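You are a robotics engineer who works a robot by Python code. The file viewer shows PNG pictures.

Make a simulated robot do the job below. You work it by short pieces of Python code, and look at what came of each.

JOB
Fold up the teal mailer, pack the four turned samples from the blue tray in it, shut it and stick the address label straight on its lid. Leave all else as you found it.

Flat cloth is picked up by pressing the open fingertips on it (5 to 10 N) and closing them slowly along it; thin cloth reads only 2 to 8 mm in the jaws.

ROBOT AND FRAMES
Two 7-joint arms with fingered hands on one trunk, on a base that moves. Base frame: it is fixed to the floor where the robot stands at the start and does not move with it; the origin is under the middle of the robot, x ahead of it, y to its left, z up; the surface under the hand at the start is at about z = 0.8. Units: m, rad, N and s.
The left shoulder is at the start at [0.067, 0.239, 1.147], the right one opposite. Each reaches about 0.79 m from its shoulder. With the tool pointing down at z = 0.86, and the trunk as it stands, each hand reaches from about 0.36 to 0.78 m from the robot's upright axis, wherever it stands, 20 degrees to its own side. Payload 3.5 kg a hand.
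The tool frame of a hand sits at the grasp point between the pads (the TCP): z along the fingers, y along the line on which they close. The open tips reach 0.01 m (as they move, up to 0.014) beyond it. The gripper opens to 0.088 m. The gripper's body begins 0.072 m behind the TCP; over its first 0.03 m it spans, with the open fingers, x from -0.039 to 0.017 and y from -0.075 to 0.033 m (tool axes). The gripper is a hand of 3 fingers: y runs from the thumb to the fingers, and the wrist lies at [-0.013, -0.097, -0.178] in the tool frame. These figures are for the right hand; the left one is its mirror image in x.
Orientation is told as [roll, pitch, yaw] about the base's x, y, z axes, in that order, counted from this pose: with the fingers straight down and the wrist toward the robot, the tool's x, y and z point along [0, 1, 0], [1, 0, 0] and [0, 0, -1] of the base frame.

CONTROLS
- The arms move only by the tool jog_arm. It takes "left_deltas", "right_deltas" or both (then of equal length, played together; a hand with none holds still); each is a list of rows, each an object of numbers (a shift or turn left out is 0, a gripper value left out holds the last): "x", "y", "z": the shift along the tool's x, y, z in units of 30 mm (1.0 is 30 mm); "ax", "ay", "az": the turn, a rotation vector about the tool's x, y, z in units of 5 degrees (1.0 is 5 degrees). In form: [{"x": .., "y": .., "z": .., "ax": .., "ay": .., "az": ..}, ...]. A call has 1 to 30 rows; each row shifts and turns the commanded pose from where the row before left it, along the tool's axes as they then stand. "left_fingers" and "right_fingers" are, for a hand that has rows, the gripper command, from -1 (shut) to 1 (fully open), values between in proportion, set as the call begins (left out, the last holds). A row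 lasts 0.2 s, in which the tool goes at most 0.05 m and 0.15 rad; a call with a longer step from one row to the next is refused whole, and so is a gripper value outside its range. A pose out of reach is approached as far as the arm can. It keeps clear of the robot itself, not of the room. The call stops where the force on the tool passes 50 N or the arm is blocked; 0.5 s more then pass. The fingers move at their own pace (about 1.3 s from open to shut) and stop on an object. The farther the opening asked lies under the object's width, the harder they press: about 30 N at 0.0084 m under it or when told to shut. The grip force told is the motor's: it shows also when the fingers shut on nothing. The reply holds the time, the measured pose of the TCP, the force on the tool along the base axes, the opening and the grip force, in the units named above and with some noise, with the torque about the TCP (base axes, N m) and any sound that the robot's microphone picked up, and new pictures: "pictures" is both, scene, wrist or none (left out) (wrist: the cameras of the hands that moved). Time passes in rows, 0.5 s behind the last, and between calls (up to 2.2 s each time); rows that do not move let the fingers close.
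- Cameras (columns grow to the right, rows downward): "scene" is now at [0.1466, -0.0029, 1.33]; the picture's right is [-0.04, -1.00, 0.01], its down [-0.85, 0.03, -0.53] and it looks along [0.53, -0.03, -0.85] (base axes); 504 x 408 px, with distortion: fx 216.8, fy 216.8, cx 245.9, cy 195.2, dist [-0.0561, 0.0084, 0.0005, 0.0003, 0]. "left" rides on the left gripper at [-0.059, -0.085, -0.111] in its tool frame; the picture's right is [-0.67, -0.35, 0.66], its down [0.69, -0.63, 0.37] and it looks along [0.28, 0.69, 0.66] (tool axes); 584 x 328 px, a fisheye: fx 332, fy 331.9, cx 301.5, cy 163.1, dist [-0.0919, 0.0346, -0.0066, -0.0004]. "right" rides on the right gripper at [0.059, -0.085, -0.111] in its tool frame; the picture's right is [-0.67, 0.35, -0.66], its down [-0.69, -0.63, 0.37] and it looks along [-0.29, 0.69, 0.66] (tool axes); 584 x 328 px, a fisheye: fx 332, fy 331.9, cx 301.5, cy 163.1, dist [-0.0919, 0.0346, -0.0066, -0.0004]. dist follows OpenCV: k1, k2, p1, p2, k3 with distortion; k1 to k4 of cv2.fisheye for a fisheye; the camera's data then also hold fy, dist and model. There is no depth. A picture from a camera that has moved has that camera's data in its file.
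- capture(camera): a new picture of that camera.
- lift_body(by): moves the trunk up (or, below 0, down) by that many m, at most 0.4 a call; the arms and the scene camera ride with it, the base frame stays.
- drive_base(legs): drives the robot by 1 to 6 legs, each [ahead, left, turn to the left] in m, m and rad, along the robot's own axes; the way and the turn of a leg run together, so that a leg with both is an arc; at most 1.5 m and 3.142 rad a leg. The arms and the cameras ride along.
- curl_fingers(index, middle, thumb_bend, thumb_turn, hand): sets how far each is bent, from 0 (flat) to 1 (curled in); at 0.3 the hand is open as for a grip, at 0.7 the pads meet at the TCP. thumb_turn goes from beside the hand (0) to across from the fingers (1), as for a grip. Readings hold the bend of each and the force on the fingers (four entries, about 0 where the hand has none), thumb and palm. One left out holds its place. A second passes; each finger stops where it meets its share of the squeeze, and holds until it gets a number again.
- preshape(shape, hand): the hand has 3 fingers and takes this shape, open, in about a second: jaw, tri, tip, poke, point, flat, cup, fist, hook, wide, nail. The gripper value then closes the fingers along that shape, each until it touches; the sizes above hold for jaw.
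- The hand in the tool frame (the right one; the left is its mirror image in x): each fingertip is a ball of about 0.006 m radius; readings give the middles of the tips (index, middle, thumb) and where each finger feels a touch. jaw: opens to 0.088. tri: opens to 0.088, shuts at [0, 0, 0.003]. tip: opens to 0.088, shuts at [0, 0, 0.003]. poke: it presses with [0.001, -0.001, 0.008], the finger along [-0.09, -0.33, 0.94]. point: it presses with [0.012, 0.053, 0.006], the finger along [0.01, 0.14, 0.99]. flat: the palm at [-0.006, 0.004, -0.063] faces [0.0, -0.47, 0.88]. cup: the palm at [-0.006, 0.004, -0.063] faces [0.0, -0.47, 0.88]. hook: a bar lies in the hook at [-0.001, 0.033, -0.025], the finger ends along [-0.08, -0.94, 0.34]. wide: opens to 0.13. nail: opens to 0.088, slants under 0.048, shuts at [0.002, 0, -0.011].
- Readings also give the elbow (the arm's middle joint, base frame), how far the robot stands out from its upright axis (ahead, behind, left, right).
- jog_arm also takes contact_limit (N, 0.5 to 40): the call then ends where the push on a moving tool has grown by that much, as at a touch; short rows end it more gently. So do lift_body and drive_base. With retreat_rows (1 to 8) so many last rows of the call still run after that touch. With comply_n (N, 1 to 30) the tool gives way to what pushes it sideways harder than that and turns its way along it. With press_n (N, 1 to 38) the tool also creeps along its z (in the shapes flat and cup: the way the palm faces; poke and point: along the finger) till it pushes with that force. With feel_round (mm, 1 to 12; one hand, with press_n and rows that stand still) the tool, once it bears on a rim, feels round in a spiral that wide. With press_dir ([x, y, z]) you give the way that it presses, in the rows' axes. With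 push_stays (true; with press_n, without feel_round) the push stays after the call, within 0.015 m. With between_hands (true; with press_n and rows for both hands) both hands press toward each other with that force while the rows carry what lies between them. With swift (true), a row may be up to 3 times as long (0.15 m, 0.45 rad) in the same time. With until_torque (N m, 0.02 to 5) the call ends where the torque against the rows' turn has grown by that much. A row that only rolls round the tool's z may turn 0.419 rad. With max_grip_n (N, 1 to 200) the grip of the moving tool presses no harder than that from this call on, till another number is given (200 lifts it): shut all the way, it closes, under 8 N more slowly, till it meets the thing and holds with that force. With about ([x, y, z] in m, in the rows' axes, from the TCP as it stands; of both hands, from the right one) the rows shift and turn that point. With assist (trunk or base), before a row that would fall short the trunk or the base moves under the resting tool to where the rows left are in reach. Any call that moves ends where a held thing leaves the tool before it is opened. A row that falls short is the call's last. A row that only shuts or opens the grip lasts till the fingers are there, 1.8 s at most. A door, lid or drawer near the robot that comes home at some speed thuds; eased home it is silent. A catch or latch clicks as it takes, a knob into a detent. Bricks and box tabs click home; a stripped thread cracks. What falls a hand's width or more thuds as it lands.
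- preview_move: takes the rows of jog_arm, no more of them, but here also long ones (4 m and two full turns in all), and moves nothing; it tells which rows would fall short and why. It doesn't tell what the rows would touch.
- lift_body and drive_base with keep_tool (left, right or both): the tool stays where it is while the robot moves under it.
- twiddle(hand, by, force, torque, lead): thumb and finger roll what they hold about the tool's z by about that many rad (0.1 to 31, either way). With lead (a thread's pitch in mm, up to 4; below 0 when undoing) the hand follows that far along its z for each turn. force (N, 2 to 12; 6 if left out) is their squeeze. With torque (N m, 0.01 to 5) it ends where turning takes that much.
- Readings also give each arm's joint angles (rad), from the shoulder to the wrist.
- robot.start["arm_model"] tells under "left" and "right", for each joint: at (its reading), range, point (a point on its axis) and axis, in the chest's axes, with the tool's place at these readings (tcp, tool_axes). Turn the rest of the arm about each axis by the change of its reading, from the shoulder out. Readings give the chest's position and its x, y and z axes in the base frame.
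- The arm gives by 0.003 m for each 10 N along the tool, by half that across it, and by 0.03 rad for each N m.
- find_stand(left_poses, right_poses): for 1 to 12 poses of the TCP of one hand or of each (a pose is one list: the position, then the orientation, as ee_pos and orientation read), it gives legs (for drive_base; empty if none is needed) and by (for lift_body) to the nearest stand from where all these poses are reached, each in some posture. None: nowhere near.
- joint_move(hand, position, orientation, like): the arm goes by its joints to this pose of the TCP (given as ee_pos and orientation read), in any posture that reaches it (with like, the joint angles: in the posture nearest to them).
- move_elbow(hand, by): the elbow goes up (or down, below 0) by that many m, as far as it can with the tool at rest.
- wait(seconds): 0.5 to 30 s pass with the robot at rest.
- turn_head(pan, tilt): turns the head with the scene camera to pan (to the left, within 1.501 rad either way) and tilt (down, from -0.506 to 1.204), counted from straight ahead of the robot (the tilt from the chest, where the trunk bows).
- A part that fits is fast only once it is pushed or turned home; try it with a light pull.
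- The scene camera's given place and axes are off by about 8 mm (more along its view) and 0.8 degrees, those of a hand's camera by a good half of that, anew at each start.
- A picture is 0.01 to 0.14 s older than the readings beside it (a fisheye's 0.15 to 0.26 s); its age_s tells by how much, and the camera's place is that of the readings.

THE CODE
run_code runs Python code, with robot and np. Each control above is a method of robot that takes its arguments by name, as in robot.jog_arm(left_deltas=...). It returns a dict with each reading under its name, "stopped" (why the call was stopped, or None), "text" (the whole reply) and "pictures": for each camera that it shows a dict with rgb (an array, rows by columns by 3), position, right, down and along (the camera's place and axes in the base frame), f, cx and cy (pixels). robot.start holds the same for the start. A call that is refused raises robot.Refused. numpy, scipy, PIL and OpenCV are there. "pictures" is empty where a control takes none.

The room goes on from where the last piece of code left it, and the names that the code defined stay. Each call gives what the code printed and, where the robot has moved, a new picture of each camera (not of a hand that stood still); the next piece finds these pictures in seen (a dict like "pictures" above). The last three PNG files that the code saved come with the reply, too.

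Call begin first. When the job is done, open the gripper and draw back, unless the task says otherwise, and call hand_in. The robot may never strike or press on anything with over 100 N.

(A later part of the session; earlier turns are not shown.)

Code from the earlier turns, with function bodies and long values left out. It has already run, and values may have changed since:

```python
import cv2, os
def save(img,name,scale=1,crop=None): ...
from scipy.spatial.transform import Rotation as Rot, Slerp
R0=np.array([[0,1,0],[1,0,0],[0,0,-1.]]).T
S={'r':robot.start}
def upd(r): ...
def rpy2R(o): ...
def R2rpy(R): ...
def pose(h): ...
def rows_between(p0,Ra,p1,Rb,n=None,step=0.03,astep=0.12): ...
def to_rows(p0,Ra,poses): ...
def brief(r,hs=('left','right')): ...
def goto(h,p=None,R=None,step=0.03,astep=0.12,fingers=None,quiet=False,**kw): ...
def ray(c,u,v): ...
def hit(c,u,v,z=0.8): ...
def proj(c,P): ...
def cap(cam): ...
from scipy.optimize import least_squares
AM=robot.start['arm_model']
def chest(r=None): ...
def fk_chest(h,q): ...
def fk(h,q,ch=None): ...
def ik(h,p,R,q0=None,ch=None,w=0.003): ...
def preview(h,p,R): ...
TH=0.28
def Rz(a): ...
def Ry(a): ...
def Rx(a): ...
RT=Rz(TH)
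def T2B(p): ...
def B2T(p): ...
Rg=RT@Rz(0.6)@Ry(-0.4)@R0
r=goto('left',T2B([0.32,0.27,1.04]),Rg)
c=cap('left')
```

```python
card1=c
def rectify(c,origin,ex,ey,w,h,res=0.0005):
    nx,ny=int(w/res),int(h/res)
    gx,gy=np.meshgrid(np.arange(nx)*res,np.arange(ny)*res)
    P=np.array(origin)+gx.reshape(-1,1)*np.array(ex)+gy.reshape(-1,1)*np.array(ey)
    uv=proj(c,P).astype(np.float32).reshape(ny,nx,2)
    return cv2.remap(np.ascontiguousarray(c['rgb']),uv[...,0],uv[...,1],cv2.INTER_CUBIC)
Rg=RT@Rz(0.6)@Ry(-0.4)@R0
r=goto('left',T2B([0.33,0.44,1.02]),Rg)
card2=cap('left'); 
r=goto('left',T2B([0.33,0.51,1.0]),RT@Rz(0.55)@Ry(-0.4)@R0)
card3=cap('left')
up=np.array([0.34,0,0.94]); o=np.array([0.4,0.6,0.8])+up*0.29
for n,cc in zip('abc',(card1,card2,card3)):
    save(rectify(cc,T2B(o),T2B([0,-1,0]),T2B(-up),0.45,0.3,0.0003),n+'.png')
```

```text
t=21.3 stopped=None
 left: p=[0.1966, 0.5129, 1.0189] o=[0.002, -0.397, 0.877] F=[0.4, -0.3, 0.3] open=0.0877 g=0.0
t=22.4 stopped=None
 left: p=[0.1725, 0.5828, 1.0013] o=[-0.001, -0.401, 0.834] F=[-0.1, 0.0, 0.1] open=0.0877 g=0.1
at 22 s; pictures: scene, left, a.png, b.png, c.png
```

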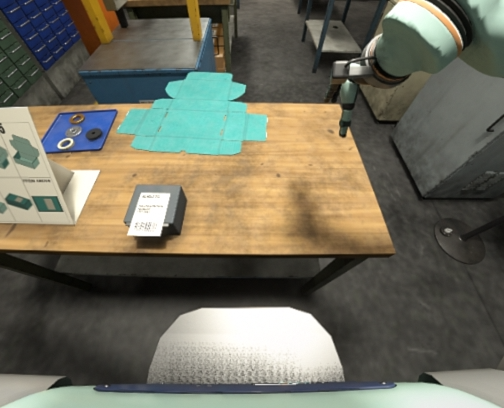

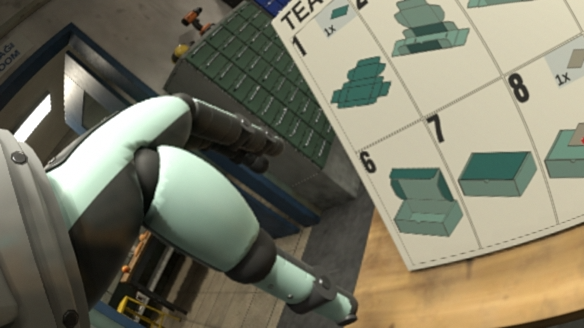

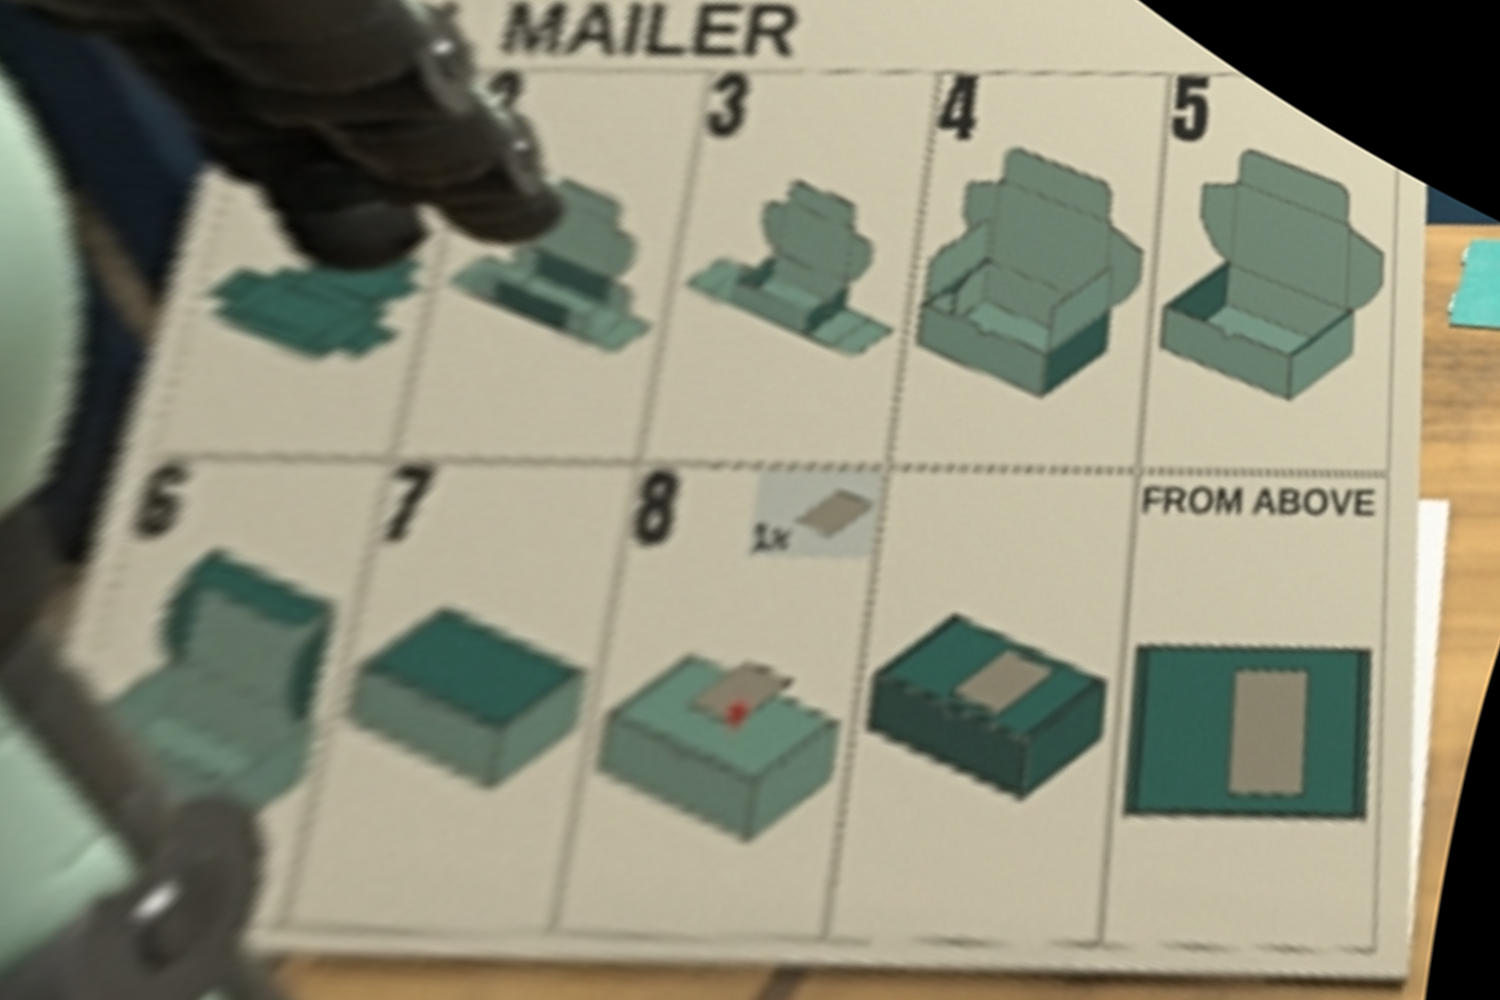

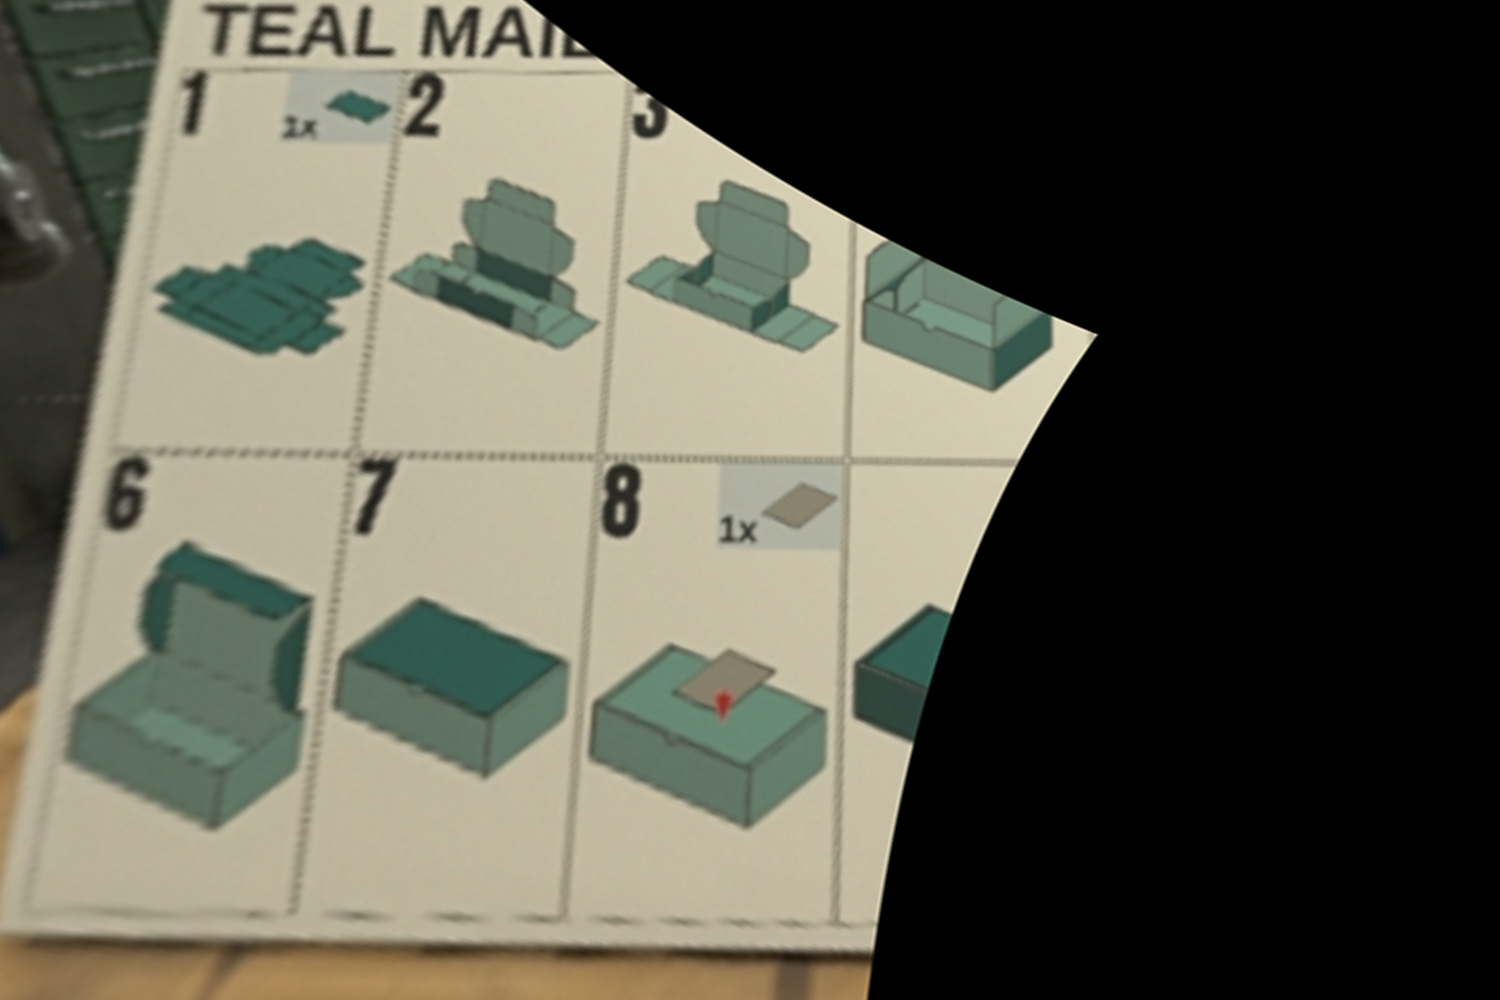

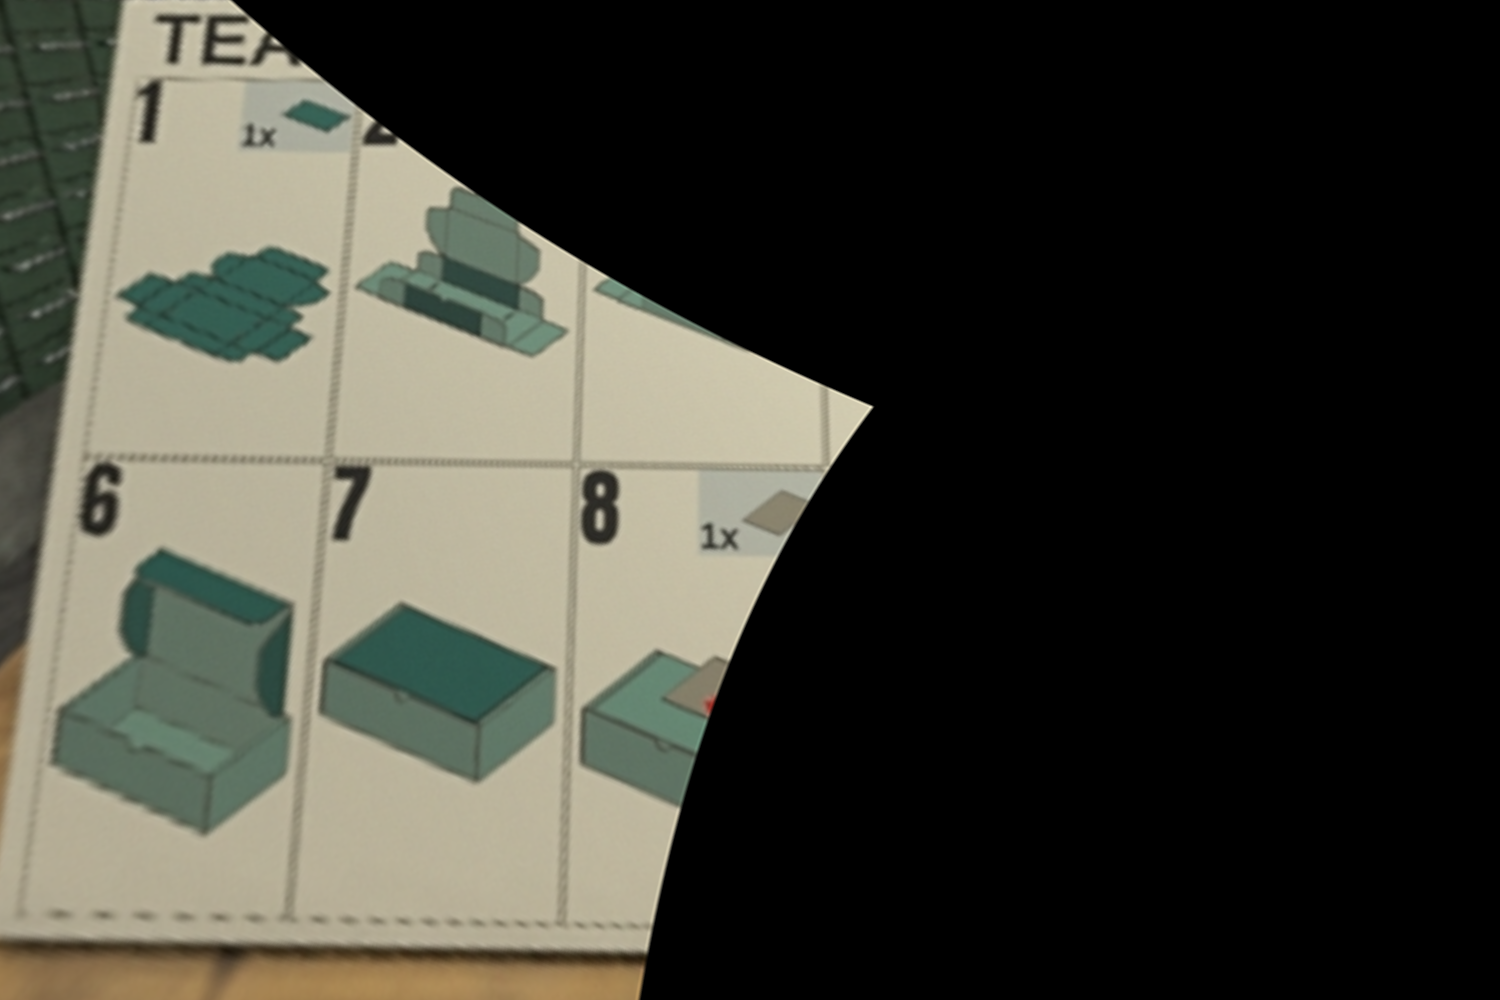

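```python
r=goto('left',T2B([0.33,0.27,1.06]),Rg,quiet=True)
r=goto('left',T2B([0.33,0.25,1.14]),Rg,quiet=True)
r=goto('left',T2B([0.42,0.02,1.14]),RT@R0,quiet=True)
r=goto('left',T2B([0.68,0.02,1.0]),RT@Ry(0.3)@R0)
def topview(c,x0,x1,y0,y1,z=0.8,res=0.0005,grid=0.05):
    im=rectify(c,T2B([x1,y1,z]),T2B([0,-1,0]),T2B([-1,0,0]),y1-y0,x1-x0,res).copy()
    if grid:
        for x in np.arange(np.ceil(x0/grid)*grid,x1,grid):
            v=int((x1-x)/res); cv2.line(im,(0,v),(12,v),(255,0,0),1); cv2.putText(im,f'{x:.2f}',(14,v+4),0,0.45,(255,0,0),1)
            for y in np.arange(np.ceil(y0/grid)*grid,y1,grid):
                cv2.drawMarker(im,(int((y1-y)/res),v),(255,0,0),cv2.MARKER_CROSS,5,1)
        for y in np.arange(np.ceil(y0/grid)*grid,y1,grid):
            u=int((y1-y)/res); cv2.line(im,(u,0),(u,12),(255,0,0),1); cv2.putText(im,f'{y:.2f}',(u-18,26),0,0.45,(255,0,0),1)
    return im
cl=cap('left'); cs=cap('scene')
save(cl['rgb'],'a.png',3)
save(topview(cl,0.6,1.2,-0.42,0.25),'b.png')
save(topview(cs,0.25,1.2,-0.75,0.45,res=0.0008),'c.png')
```

```text
t=31.3 stopped=None
 left: p=[0.6504, 0.2074, 0.9934] o=[-0.004, 0.304, 0.281] F=[0.1, -0.4, 0.0] open=0.0877 g=0.2
at 31 s; pictures: scene, left, a.png, b.png, c.png
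```

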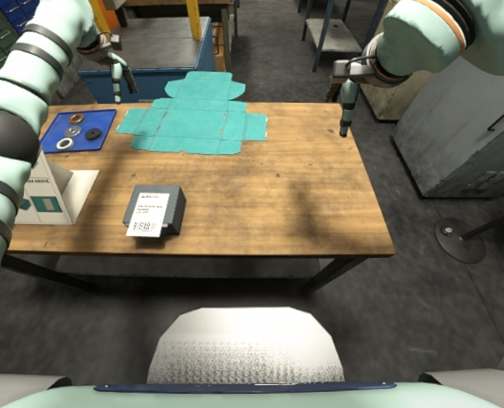

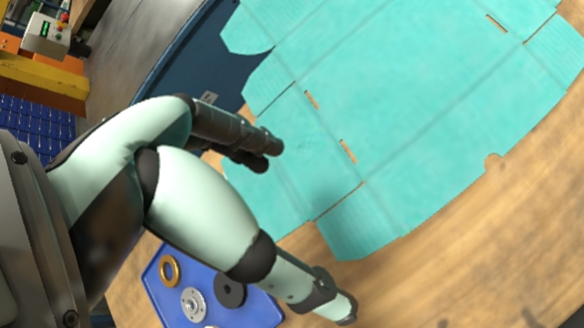

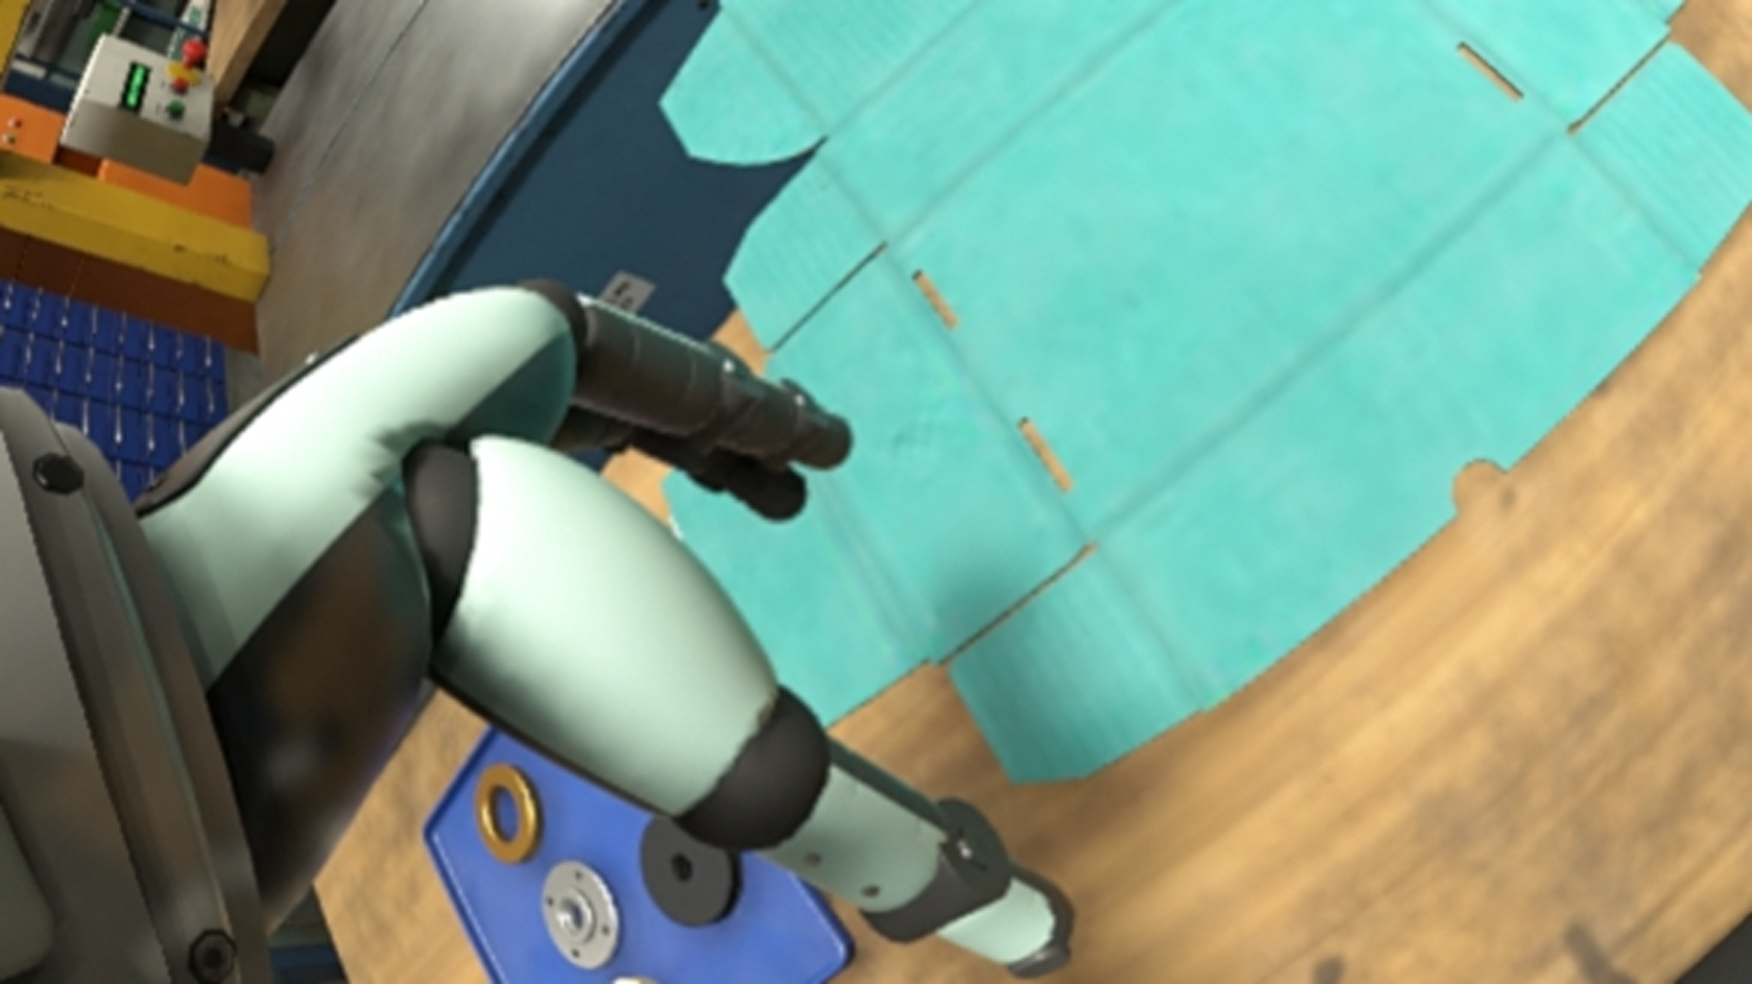

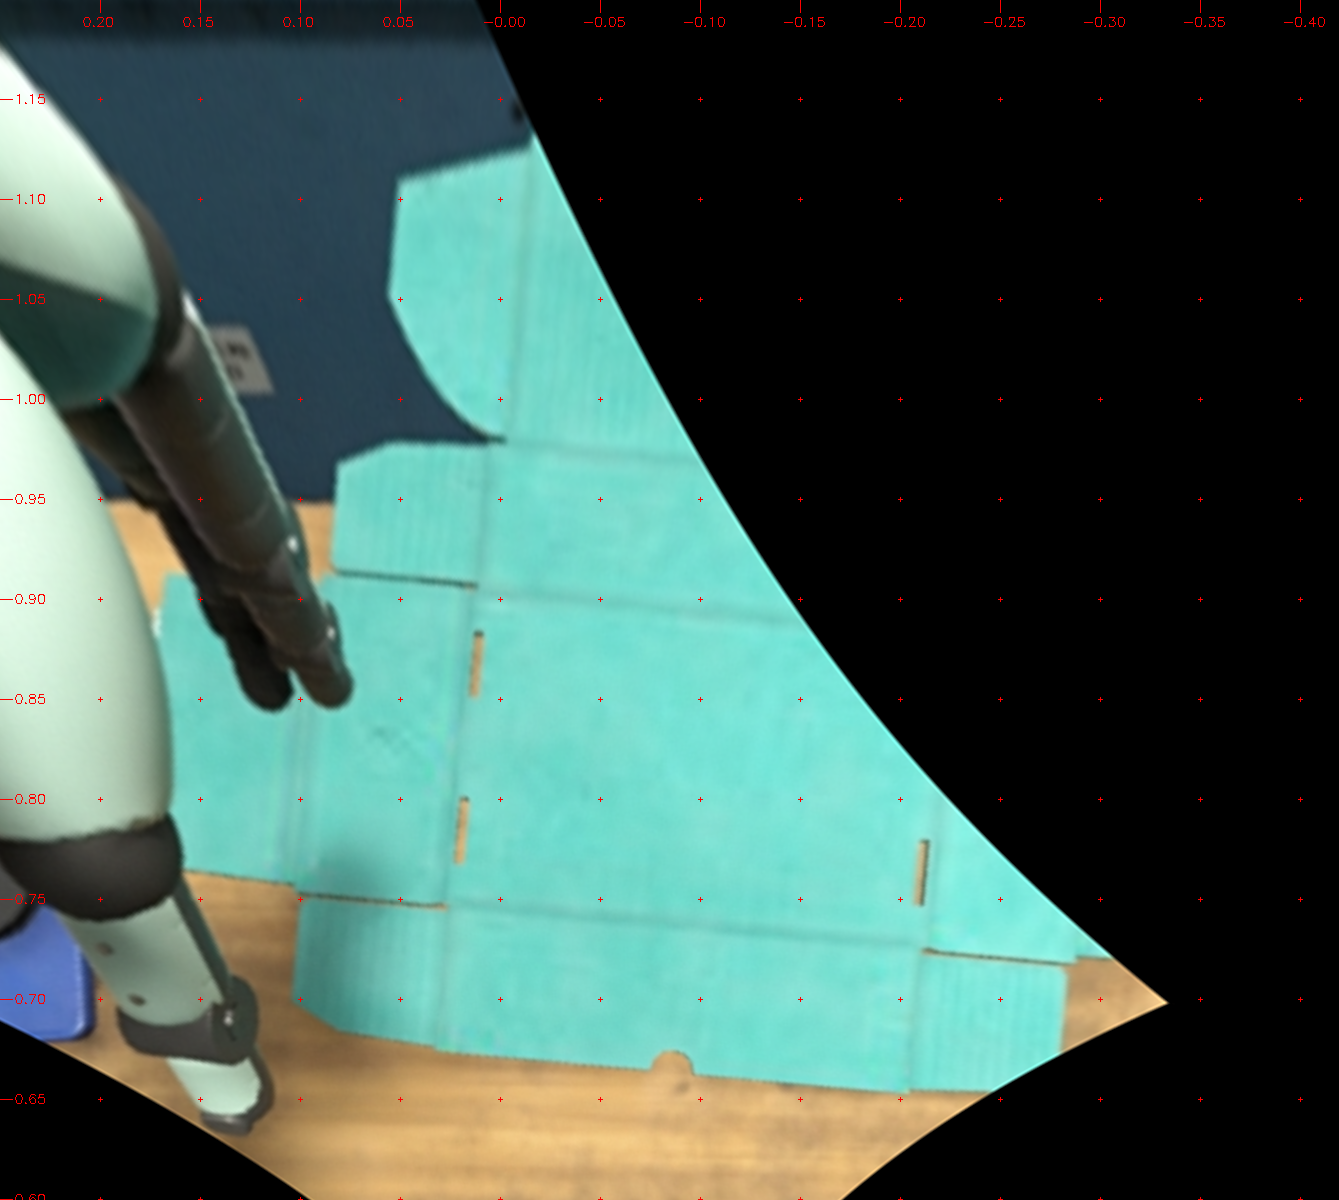

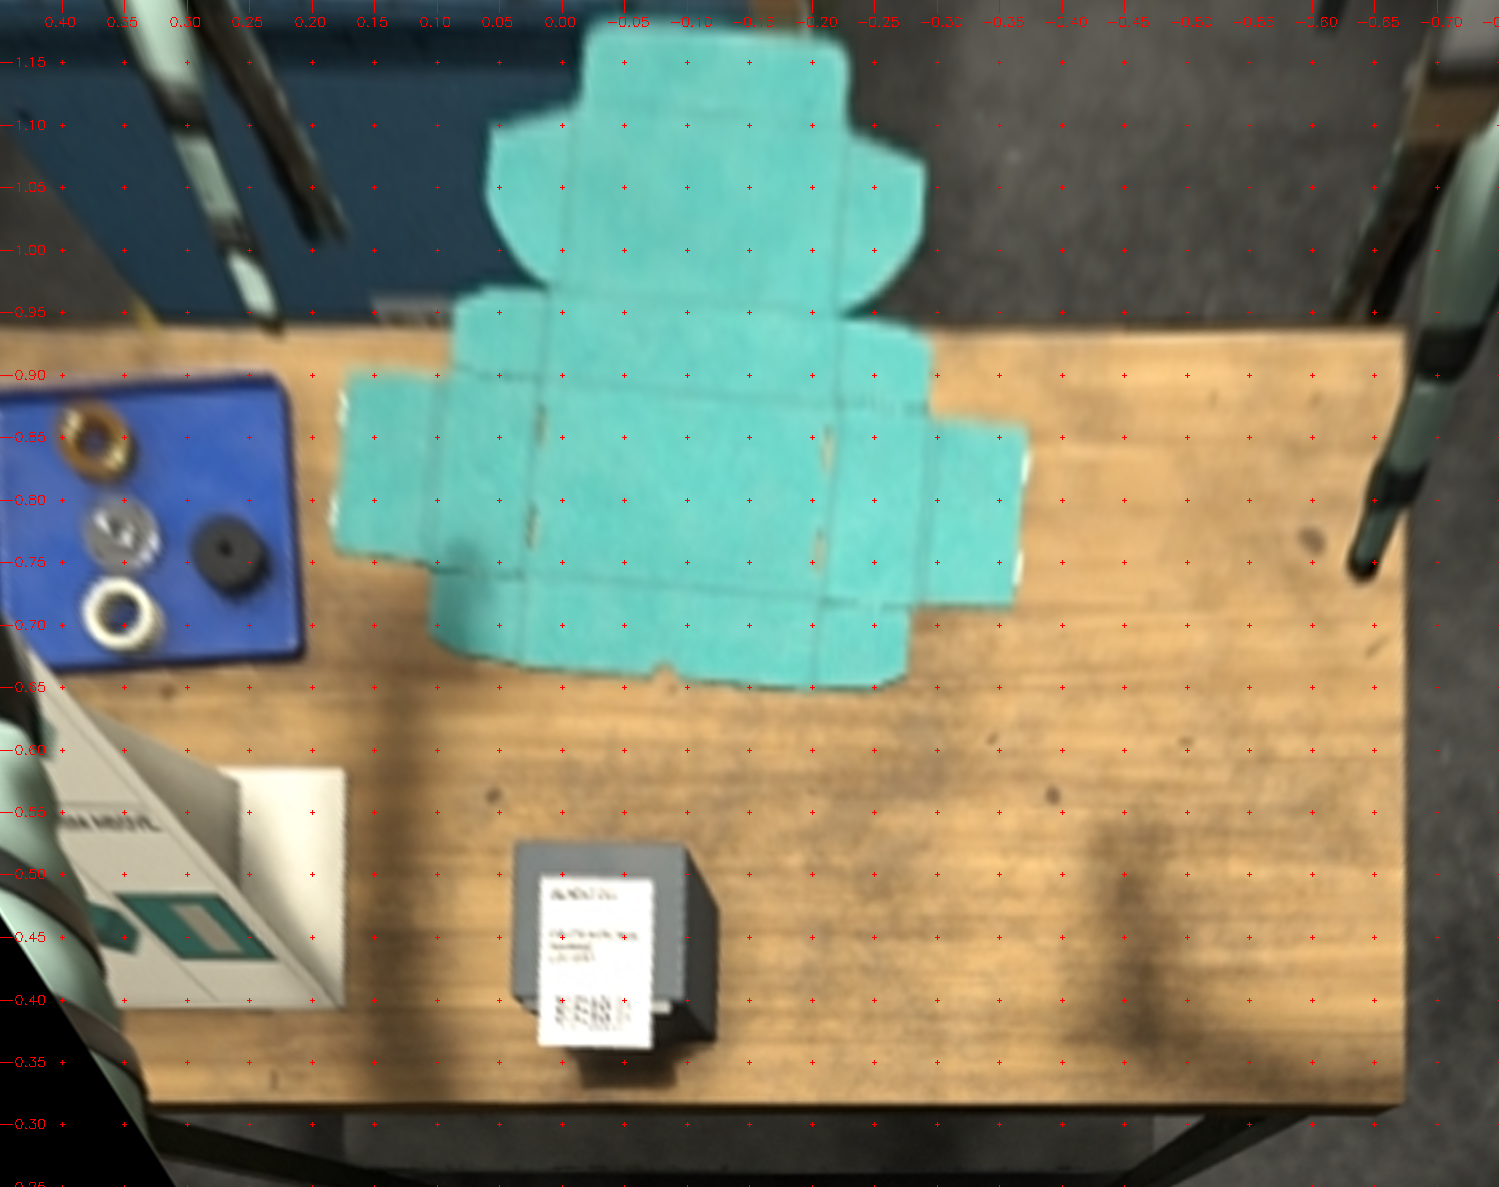

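```python
import time
views={'left':[cl],'right':[],'scene':[cs]}
r=goto('left',T2B([0.62,-0.06,1.06]),RT@Rz(-0.3)@Ry(0.15)@R0); views['left'].append(cap('left'))
r=goto('left',T2B([0.55,0.05,1.1]),RT@R0,quiet=True)
r=goto('right',T2B([0.6,-0.42,0.84]),RT@R0)
r=goto('right',T2B([0.6,-0.42,0.79]),RT@R0,step=0.004,contact_limit=2.0)
print(r['text'])
views['right'].append(cap('right')); views['scene'].append(cap('scene'))
save(views['left'][1]['rgb'],'a.png',2)
```

```text
t=33.5 stopped=None
 left: p=[0.61, 0.1126, 1.0606] o=[0.006, 0.153, -0.018] F=[-0.3, -0.6, -0.9] open=0.0877 g=0.1
t=38.0 stopped=None
 right: p=[0.6934, -0.2397, 0.8443] o=[0.001, 0.002, 0.285] F=[-0.4, 0.3, -0.5] open=0.0877 g=0.1
t=40.6 stopped=stopped in row 10 (right hand): the force on the tool changed by as much as was asked; the commanded pose now lies on the row's line, as far along as the tool got
 right: p=[0.6918, -0.2378, 0.8101] o=[-0.001, -0.003, 0.278] F=[0.7, -0.6, -0.2] open=0.0876 g=0.0
time_s: 40.6
left_ee_pos: [0.5148, 0.2012, 1.1014]
left_orientation: [-0.004, 0.003, 0.276]
left_contact_force: [0.5, 1.3, -0.3]
left_wrist_torque: [-0.01, -0.02, 0.04]
left_opening: 0.0877
left_gripper_force: 0.0
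left_shape: jaw
left_bend: [0.3, 0.3, 0.3, 0.97]
left_finger forces: [0.1, 0.1, 0.1, 0.0, 0.0, 0.0]
left_fingertips: [[-0.0049, 0.0495, 0.0018], [0.0089, 0.0501, 0.0028], [0.0, -0.0499, 0.0007]]
left_joint angles: [1.054, 1.244, -0.286, 1.754, 1.82, -1.962, 1.189]
left_elbow: [0.1814, 0.248, 1.1271]
right_ee_pos: [0.6918, -0.2378, 0.8101]
right_orientation: [-0.001, -0.003, 0.278]
right_contact_force: [0.7, -0.6, -0.2]
right_wrist_torque: [0.0, -0.02, -0.01]
right_opening: 0.0876
right_gripper_force: 0.0
right_shape: jaw
right_bend: [0.3, 0.3, 0.3, 0.97]
right_finger forces: [0.0, 0.3, 0.0, 0.0, 0.0, 0.0]
right_fingertips: [[0.0047, 0.0486, 0.0019], [-0.0089, 0.0502, 0.0028], [0.0007, -0.0503, 0.0007]]
right_joint angles: [1.361, 0.775, -1.475, 1.539, -2.749, 1.185, -2.073]
right_elbow: [0.5154, -0.5319, 1.0901]
right joints allow a turn about the tool's z of: [1.745, -0.698]
trunk travel left (down, up): [-0.22, 0.235]
robot x, y, heading: [0.0827, -0.2863, 0.281]
stands out: [0.662, 0.262, 0.562, 0.43]
chest position: [0.1006, -0.2793, 1.1413]
chest axes: [[0.9492, 0.2767, -0.15], [-0.28, 0.96, -0.0008], [0.1438, 0.0428, 0.9887]]
head pan, tilt: [0.0, 0.852]
stopped in row 10 (right hand): the force on the tool changed by as much as was asked; the commanded pose now lies on the row's line, as far along as the tool got
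at 41 s; pictures: scene, right, left, a.png
```

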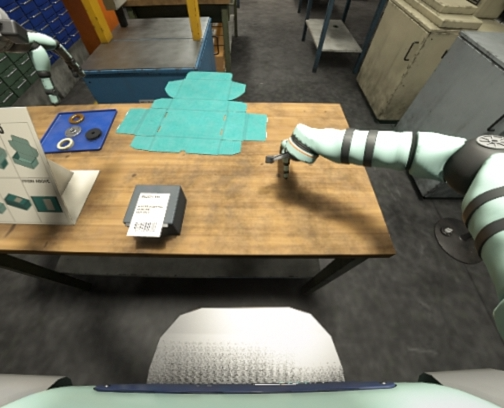

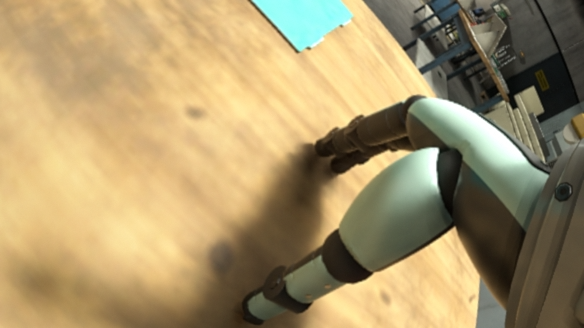

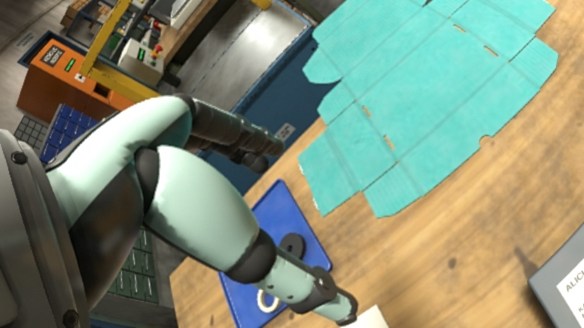

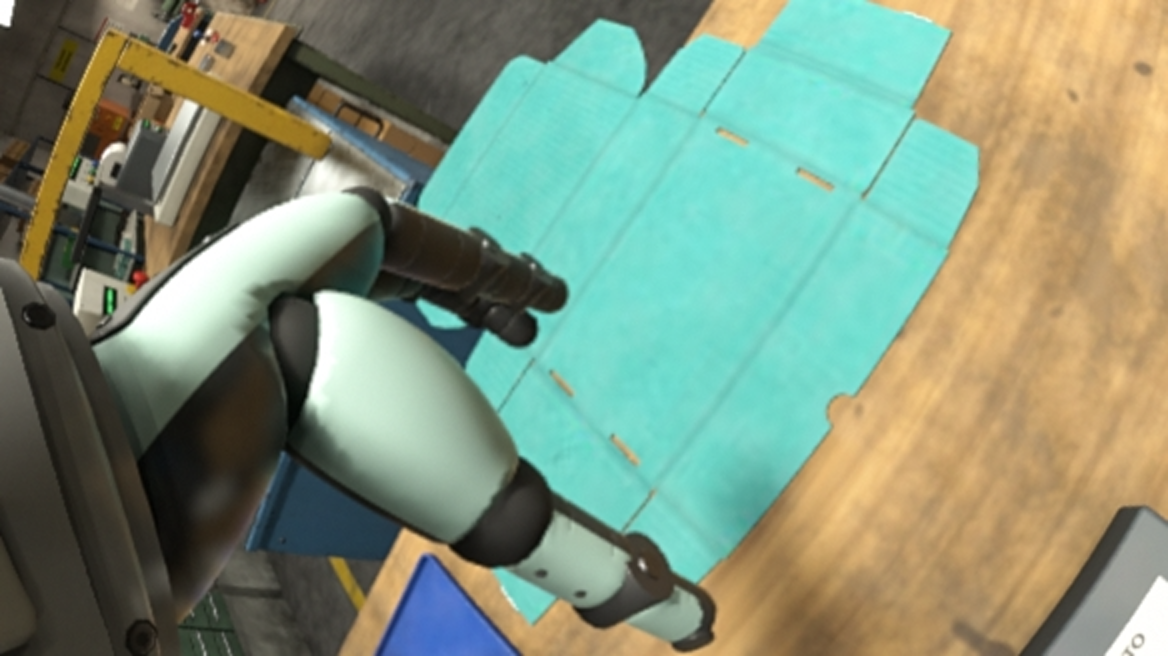

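```python
ZT=0.801
CMD={'left':None,'right':None}
def poseT(h):
    p,R=pose(h); return B2T(p),RT.T@R
def ori(yaw=0,pitch=0,roll=0):
    return Rz(np.radians(yaw))@Ry(np.radians(pitch))@Rx(np.radians(roll))@R0
def tips(h):
    p,R=poseT(h); return p+np.array(S['r'][h+'_fingertips'])@R.T
def rep(r=None,hs=('left','right')):
    r=r or S['r']; s=f"t={r['time_s']} stop={r['stopped']}"
    for h in hs:
        p,R=poseT(h); e=np.degrees(Rot.from_matrix(R@R0.T).as_euler('xyz'))[::-1]
        s+=f"\n {h}: p={p} ypr={e.round(1)} F={B2T(r[h+'_contact_force']).round(1)} ff={r[h+'_finger forces']} open={r[h+'_opening']} g={r[h+'_gripper_force']}"
    for l in r['text'].split('\n'):
        if any(w in l.lower() for w in ('sound','heard','click','thud','short','touch','crack')) and l!=r['stopped']: s+='\n  !'+l
    print(s)
def rest(t=0.5):
    return upd(robot.wait(seconds=t))
def cmd(h):
    return CMD[h] if CMD[h] is not None else poseT(h)
def play(paths,quiet=False,fingers=None,**kw):
    # paths: {hand:[(p,R),...]} in table axes
    n=max(len(v) for v in paths.values())
    paths={h:list(v)+[v[-1]]*(n-len(v)) for h,v in paths.items()}
    for i in range(0,n,30):
        a={}
        for h,v in paths.items():
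            p0,Ra=cmd(h); a[h+'_deltas']=to_rows(p0,Ra,v[i:i+30])
            if fingers and h in fingers: a[h+'_fingers']=fingers[h]
        r=upd(robot.jog_arm(**a,**kw))
        bad=r['stopped'] or 'short' in r['text'] or 'press_n' in kw or 'comply_n' in kw
        for h,v in paths.items(): CMD[h]=None if bad else v[i:i+30][-1]
        if r['stopped'] or 'short' in r['text']: break
    if not quiet or r['stopped'] or 'short' in r['text']: rep(r,tuple(paths))
    return r
def line(h,p=None,R=None,step=0.025,astep=0.1,n=None,start=None):
    p0,Ra=start or cmd(h)
    return rows_between(p0,Ra,p0 if p is None else np.array(p,float),Ra if R is None else R,n=n,step=step,astep=astep)
def mv(h,p=None,R=None,step=0.025,astep=0.1,f=None,**kw):
    return play({h:line(h,p,R,step,astep)},fingers=None if f is None else {h:f},**kw)
def rel(h,d,**kw): return mv(h,cmd(h)[0]+np.array(d,float),**kw)
def shot(cam):
    rest(0.5); c=dict(cap(cam))
    if cam!='scene': c['toolp'],c['toolR']=pose(cam)
    c['name']=cam
    return c
rest()
V=[]
rel('right',[0,0,0.06],quiet=True)
for p,o in [([0.55,-0.35,0.92],(0,15,0)),([0.6,-0.35,0.95],(50,20,0)),([0.62,-0.3,1.0],(75,25,0)),([0.52,-0.38,0.98],(-25,10,0)),([0.6,-0.25,0.92],(20,0,0)),([0.72,-0.25,1.0],(40,15,0))]:
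    mv('right',p,ori(*o)); V.append(shot('right'))
mv('right',[0.5,-0.6,1.05],ori(0,0,0),quiet=True)
for p,o in [([0.6,-0.15,0.97],(-10,15,0)),([0.6,-0.25,0.95],(-50,20,0)),([0.62,-0.25,1.0],(-75,25,0)),([0.55,-0.3,0.92],(-30,10,0)),([0.66,-0.12,0.93],(10,10,0))]:
    mv('left',p,ori(*o)); V.append(shot('left'))
mv('left',[0.5,0.0,1.12],ori(0,0,0),quiet=True)
V.append(shot('scene'))
```

```text
t=43.4 stop=None
 right: p=[ 0.5505 -0.3496  0.9213] ypr=[ 0.1 15.   0.1] F=[-0.9 -0.2 -0.5] ff=[0.1, 0.0, 0.0, 0.1, 0.0, 0.1] open=0.0876 g=0.1
t=46.4 stop=None
 right: p=[ 0.5805 -0.35    0.9389] ypr=[32.2 18.3 -0.6] F=[-0.1 -0.1 -0.1] ff=[0.1, 0.0, 0.0, 0.0, 0.1, 0.0] open=0.0876 g=0.0
  !right hand out of reach, approached as far as the arm can: row 7 (row 7: joint 7 at its end (1 is at the shoulder); short by 0.006 m and 0.087 rad)
t=47.8 stop=None
 right: p=[ 0.5819 -0.3501  0.9387] ypr=[32.7 18.3 -0.6] F=[-0.5 -0.5 -0.4] ff=[0.0, 0.0, 0.0, 0.0, 0.0, 0.1] open=0.0876 g=0.0
  !right hand out of reach, approached as far as the arm can: row 1 (row 1: joint 7 at its end (1 is at the shoulder); short by 0.01 m and 0.087 rad)
t=50.9 stop=None
 right: p=[ 0.5194 -0.3801  0.9804] ypr=[-25.6   9.7   0.1] F=[-0.6 -0.6  0. ] ff=[0.0, 0.0, 0.0, 0.0, 0.0, 0.1] open=0.0876 g=0.1
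t=53.7 stop=None
 right: p=[ 0.6008 -0.2493  0.9199] ypr=[19.7 -0.1  0. ] F=[-0.1  0.   0.1] ff=[0.1, 0.1, 0.0, 0.0, 0.0, 0.0] open=0.0876 g=0.0
t=55.4 stop=None
 right: p=[ 0.6535 -0.2501  0.9552] ypr=[28.5  6.5 -0.9] F=[0.3 0.  0.5] ff=[0.0, 0.0, 0.0, 0.0, 0.1, 0.0] open=0.0876 g=0.1
  !right hand out of reach, approached as far as the arm can: row 3 (row 3: joint 7 at its end (1 is at the shoulder); short by 0.009 m and 0.035 rad)
t=62.5 stop=None
 left: p=[ 0.6007 -0.1493  0.9703] ypr=[-10.3  14.8   0.1] F=[-0.7  0.   0.2] ff=[0.0, 0.0, 0.0, 0.1, 0.0, 0.0] open=0.0877 g=0.0
t=65.1 stop=None
 left: p=[ 0.5999 -0.2494  0.9502] ypr=[-50.1  20.   -0.1] F=[ 0.1  0.7 -1.4] ff=[0.1, 0.0, 0.1, 0.0, 0.1, 0.0] open=0.0877 g=0.0
t=67.7 stop=None
 left: p=[ 0.6203 -0.2504  0.9996] ypr=[-75.   24.8  -0.2] F=[ 0.5 -0.1 -0.2] ff=[0.0, 0.0, 0.0, 0.0, 0.0, 0.1] open=0.0877 g=0.0
t=71.0 stop=None
 left: p=[ 0.5502 -0.2992  0.9196] ypr=[-30.3  10.3  -0.1] F=[0.1 0.4 0.9] ff=[0.0, 0.0, 0.0, 0.1, 0.0, 0.0] open=0.0877 g=0.0
t=73.9 stop=None
 left: p=[ 0.6593 -0.1183  0.9312] ypr=[ 9.7 10.3 -0.1] F=[ 0.1 -0.7  0.1] ff=[0.0, 0.1, 0.0, 0.0, 0.0, 0.0] open=0.0877 g=0.1
at 78 s; pictures: scene, right, left
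```

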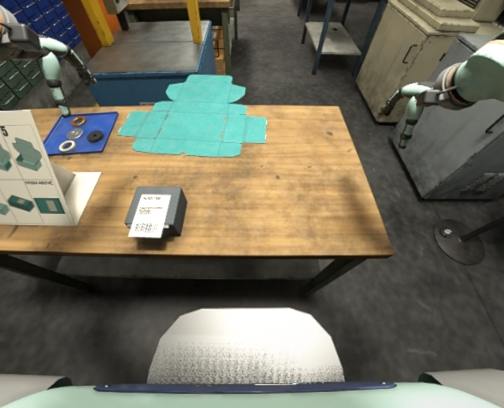

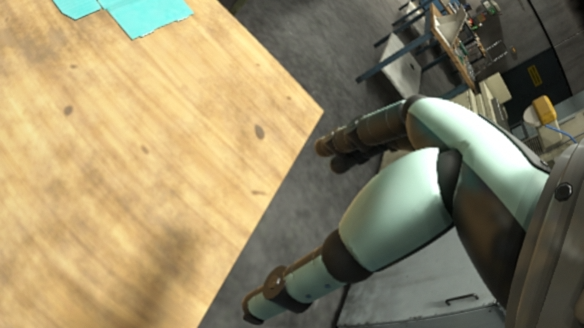

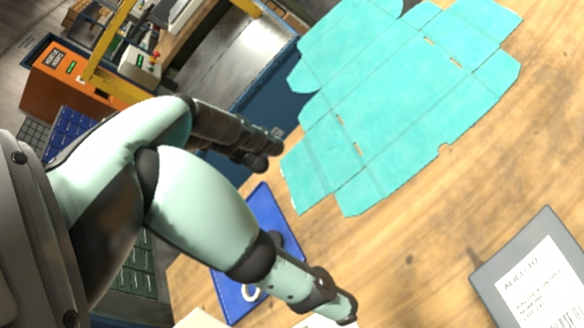

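```python
CAL={k:np.zeros(6) for k in ('left','right','scene')}
def corr(c,x=None):
    x=CAL[c['name']] if x is None else x
    M=np.stack([c['right'],c['down'],c['along']],1); U,_,Vt=np.linalg.svd(M); M=U@Vt
    d=dict(c); d['position']=np.array(c['position'])+M@x[:3]; M2=M@Rot.from_rotvec(x[3:]).as_matrix()
    d['right'],d['down'],d['along']=M2.T; return d
# hand masks
def handmask(name):
    m=np.full((328,584),255,np.uint8)
    poly=np.array([[0,120],[40,125],[90,115],[180,85],[290,130],[292,180],[215,175],[280,225],[335,262],[365,300],[365,328],[0,328]])
    if name=='right': poly=np.c_[603-poly[:,0],poly[:,1]]
    cv2.fillPoly(m,[poly.astype(np.int32)],0); return m
X0,X1,Y0,Y1,RES=0.33,0.94,-0.67,0.2,0.001
def tv(c):
    cc=corr(c); g=cv2.cvtColor(c['rgb'],cv2.COLOR_RGB2GRAY)
    m=handmask(c['name']) if c['name']!='scene' else np.full(g.shape,255,np.uint8)
    m[:4]=0;m[-4:]=0;m[:,:4]=0;m[:,-4:]=0
    a=rectify(dict(cc,rgb=g),T2B([X1,Y1,ZT+0.0007]),T2B([0,-1,0]),T2B([-1,0,0]),Y1-Y0,X1-X0,RES).astype(np.float32)
    mm=rectify(dict(cc,rgb=m),T2B([X1,Y1,ZT]),T2B([0,-1,0]),T2B([-1,0,0]),Y1-Y0,X1-X0,RES)>250
    a=cv2.GaussianBlur(a,(0,0),1.5)-cv2.GaussianBlur(a,(0,0),8)
    mm[int((X1-0.56)/RES):,:int((Y1+0.16)/RES)]=False
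    return a,mm
def px2T(u,v): return np.array([X1-v*RES,Y1-u*RES,ZT+0.0007])
def matches(V,sr):
    T=[tv(c) for c in V]; out=[]; h=22
    for i in range(len(V)):
        pts=cv2.goodFeaturesToTrack(T[i][0],60,0.02,18,mask=cv2.erode(T[i][1].astype(np.uint8),np.ones((2*h+17,2*h+17),np.uint8),borderValue=0),blockSize=9)
        if pts is None: continue
        for u,v in pts[:,0].astype(int):
            for j in range(len(V)):
                if j==i or min(u,v)<h+sr or v+h+sr>=T[j][0].shape[0] or u+h+sr>=T[j][0].shape[1]: continue
                if not T[j][1][v-h-sr:v+h+sr+1,u-h-sr:u+h+sr+1].all(): continue
                s=cv2.matchTemplate(T[j][0][v-h-sr:v+h+sr+1,u-h-sr:u+h+sr+1],T[i][0][v-h:v+h+1,u-h:u+h+1],cv2.TM_CCOEFF_NORMED)
                b,a=np.unravel_index(s.argmax(),s.shape)
                if s.max()<0.8 or not(0<a<2*sr and 0<b<2*sr): continue
                da=(s[b,a-1]-s[b,a+1])/(2*(s[b,a-1]-2*s[b,a]+s[b,a+1])); db=(s[b-1,a]-s[b+1,a])/(2*(s[b-1,a]-2*s[b,a]+s[b+1,a]))
                out.append((i,j,proj(corr(V[i]),T2B(px2T(u,v)))[0],proj(corr(V[j]),T2B(px2T(u+a+da-sr,v+b+db-sr)))[0]))
    return out
def nrm(c,uv):
    K=np.array([[c['f'],0,c['cx']],[0,c['fy'],c['cy']],[0,0,1.]]); pt=np.array(uv,float).reshape(-1,1,2)
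    n=(cv2.fisheye.undistortPoints if c['model']=='fisheye' else cv2.undistortPoints)(pt,K,np.array(c['dist'],float))[:,0]
    return np.c_[n,np.ones(len(n))]
for it,sr in enumerate((14,8)):
    M=matches(V,sr); I=np.array([m[0] for m in M]); J=np.array([m[1] for m in M])
    NI=np.array([nrm(V[m[0]],m[2])[0] for m in M]); NJ=np.array([nrm(V[m[1]],m[3])[0] for m in M])
    def f(x):
        X=dict(left=x[:6],right=x[6:12],scene=x[12:18]); C=[corr(c,X[c['name']]) for c in V]
        O=np.array([c['position'] for c in C]); Ms=np.array([np.stack([c['right'],c['down'],c['along']],1) for c in C])
        def h(I,N):
            d=np.einsum('nij,nj->ni',Ms[I],N); return (O[I]+d*((ZT+0.0007-O[I][:,2])/d[:,2])[:,None])[:,:2]
        pr=x/np.r_[[.004]*3,[.007]*3,[.004]*3,[.007]*3,[.007]*3,[.012]*3]
        return np.r_[((h(I,NI)-h(J,NJ))/0.0015).ravel()*0.5,pr]
    s=least_squares(f,np.zeros(18),loss='soft_l1',x_scale=0.005)
    print(len(M),np.bincount(I,minlength=len(V)),np.median(abs(f(np.zeros(18))[:-18]))*3,np.median(abs(s.fun[:-18]))*3,'mm')
    CAL.update(left=s.x[:6],right=s.x[6:12],scene=s.x[12:]); print(CAL)
for h,(u,v) in (('left',(276,147)),('right',(323,147))):
    c=[c for c in V if c['name']==h][0]
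    P=c['toolp']+np.array(S['r'][h+'_fingertips'])@c['toolR'].T
    print(h,proj(c,P).round(1).tolist(),proj(corr(c),P).round(1).tolist())
```

```text
2531 [273 280 290 247 119 154 289 292 209 169  94 115] 2.5121570617401625 0.48277213739596897 mm
{'left': array([ 0.0055,  0.0045, -0.0023,  0.0021,  0.0093, -0.0001]), 'right': array([-0.0073,  0.0019, -0.0047, -0.007 ,  0.0066, -0.0029]), 'scene': array([ 0.0014, -0.0002,  0.001 , -0.0023,  0.0051,  0.0073])}
2936 [313 333 341 270 139 206 347 320 269 194  91 113] 2.481164847907502 0.49676490414712204 mm
{'left': array([ 0.0054,  0.0045, -0.0023,  0.0023,  0.0098,  0.    ]), 'right': array([-0.0073,  0.002 , -0.0049, -0.0067,  0.0067, -0.0026]), 'scene': array([ 0.001 ,  0.0006,  0.0014, -0.001 ,  0.0056,  0.007 ])}
left [[284.3, 148.6], [269.3, 165.5], [356.0, 313.6]] [[271.8, 141.5], [257.2, 158.4], [339.1, 302.7]]
right [[313.0, 154.5], [328.5, 169.8], [238.4, 315.9]] [[323.3, 149.0], [337.9, 164.2], [255.6, 305.6]]
at 78 s; pictures: none, as the robot has not moved
```

```python
def mosaic(Vs,x0,x1,y0,y1,z,res):
    acc=0;W=0
    for c in Vs:
        cc=corr(c); m=handmask(c['name']) if c['name']!='scene' else np.full(c['rgb'].shape[:2],255,np.uint8)
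        m[:2]=0;m[-2:]=0;m[:,:2]=0;m[:,-2:]=0
        a=topview(cc,x0,x1,y0,y1,z,res,0).astype(float)
        mm=rectify(dict(cc,rgb=m),T2B([x1,y1,z]),T2B([0,-1,0]),T2B([-1,0,0]),y1-y0,x1-x0,res)>250
        o=B2T(cc['position']); gy,gx=np.meshgrid(y1-np.arange(a.shape[1])*res,x1-np.arange(a.shape[0])*res)
        d2=(gx-o[0])**2+(gy-o[1])**2+(z-o[2])**2
        w=mm*((o[2]-z)/d2**1.5)**3; acc=acc+a*w[...,None]; W=W+w
    return (acc/(W[...,None]+1e-9)).astype(np.uint8)
def grid(im,x0,x1,y0,y1,res,g=0.05):
    im=im.copy()
    for x in np.arange(np.ceil(x0/g)*g,x1,g):
        v=int((x1-x)/res); cv2.putText(im,f'{x:.2f}',(2,v+4),0,0.45,(255,0,0),1)
        for y in np.arange(np.ceil(y0/g)*g,y1,g): cv2.drawMarker(im,(int((y1-y)/res),v),(255,0,0),cv2.MARKER_CROSS,5,1)
    for y in np.arange(np.ceil(y0/g)*g,y1,g): cv2.putText(im,f'{y:.2f}',(int((y1-y)/res)-18,14),0,0.45,(255,0,0),1)
    return im
for k in ('left',): 
    for c in views[k]: c['name']=k
im=mosaic([c for c in V if c['name']!='scene']+views['left'][:1],0.63,1.21,-0.4,0.2,ZT+0.0015,0.0004)
save(grid(im,0.63,1.21,-0.4,0.2,0.0004),'a.png')
ims=[]
for h in ('left','right'):
    c=[c for c in V if c['name']==h][0]
    P=c['toolp']+np.array(S['r'][h+'_fingertips'])@c['toolR'].T
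    a=cv2.resize(c['rgb'][120:328,220:380],None,fx=4,fy=4,interpolation=cv2.INTER_CUBIC)
    for (u,v),p in zip(proj(corr(c),P),P): cv2.circle(a,(int((u-220+.5)*4),int((v-120+.5)*4)),int(4*332*0.006/np.linalg.norm(p-c['position'])),(255,0,0),1)
    ims.append(a)
save(np.hstack(ims),'b.png')
```

```text
at 78 s; pictures: a.png, b.png
```

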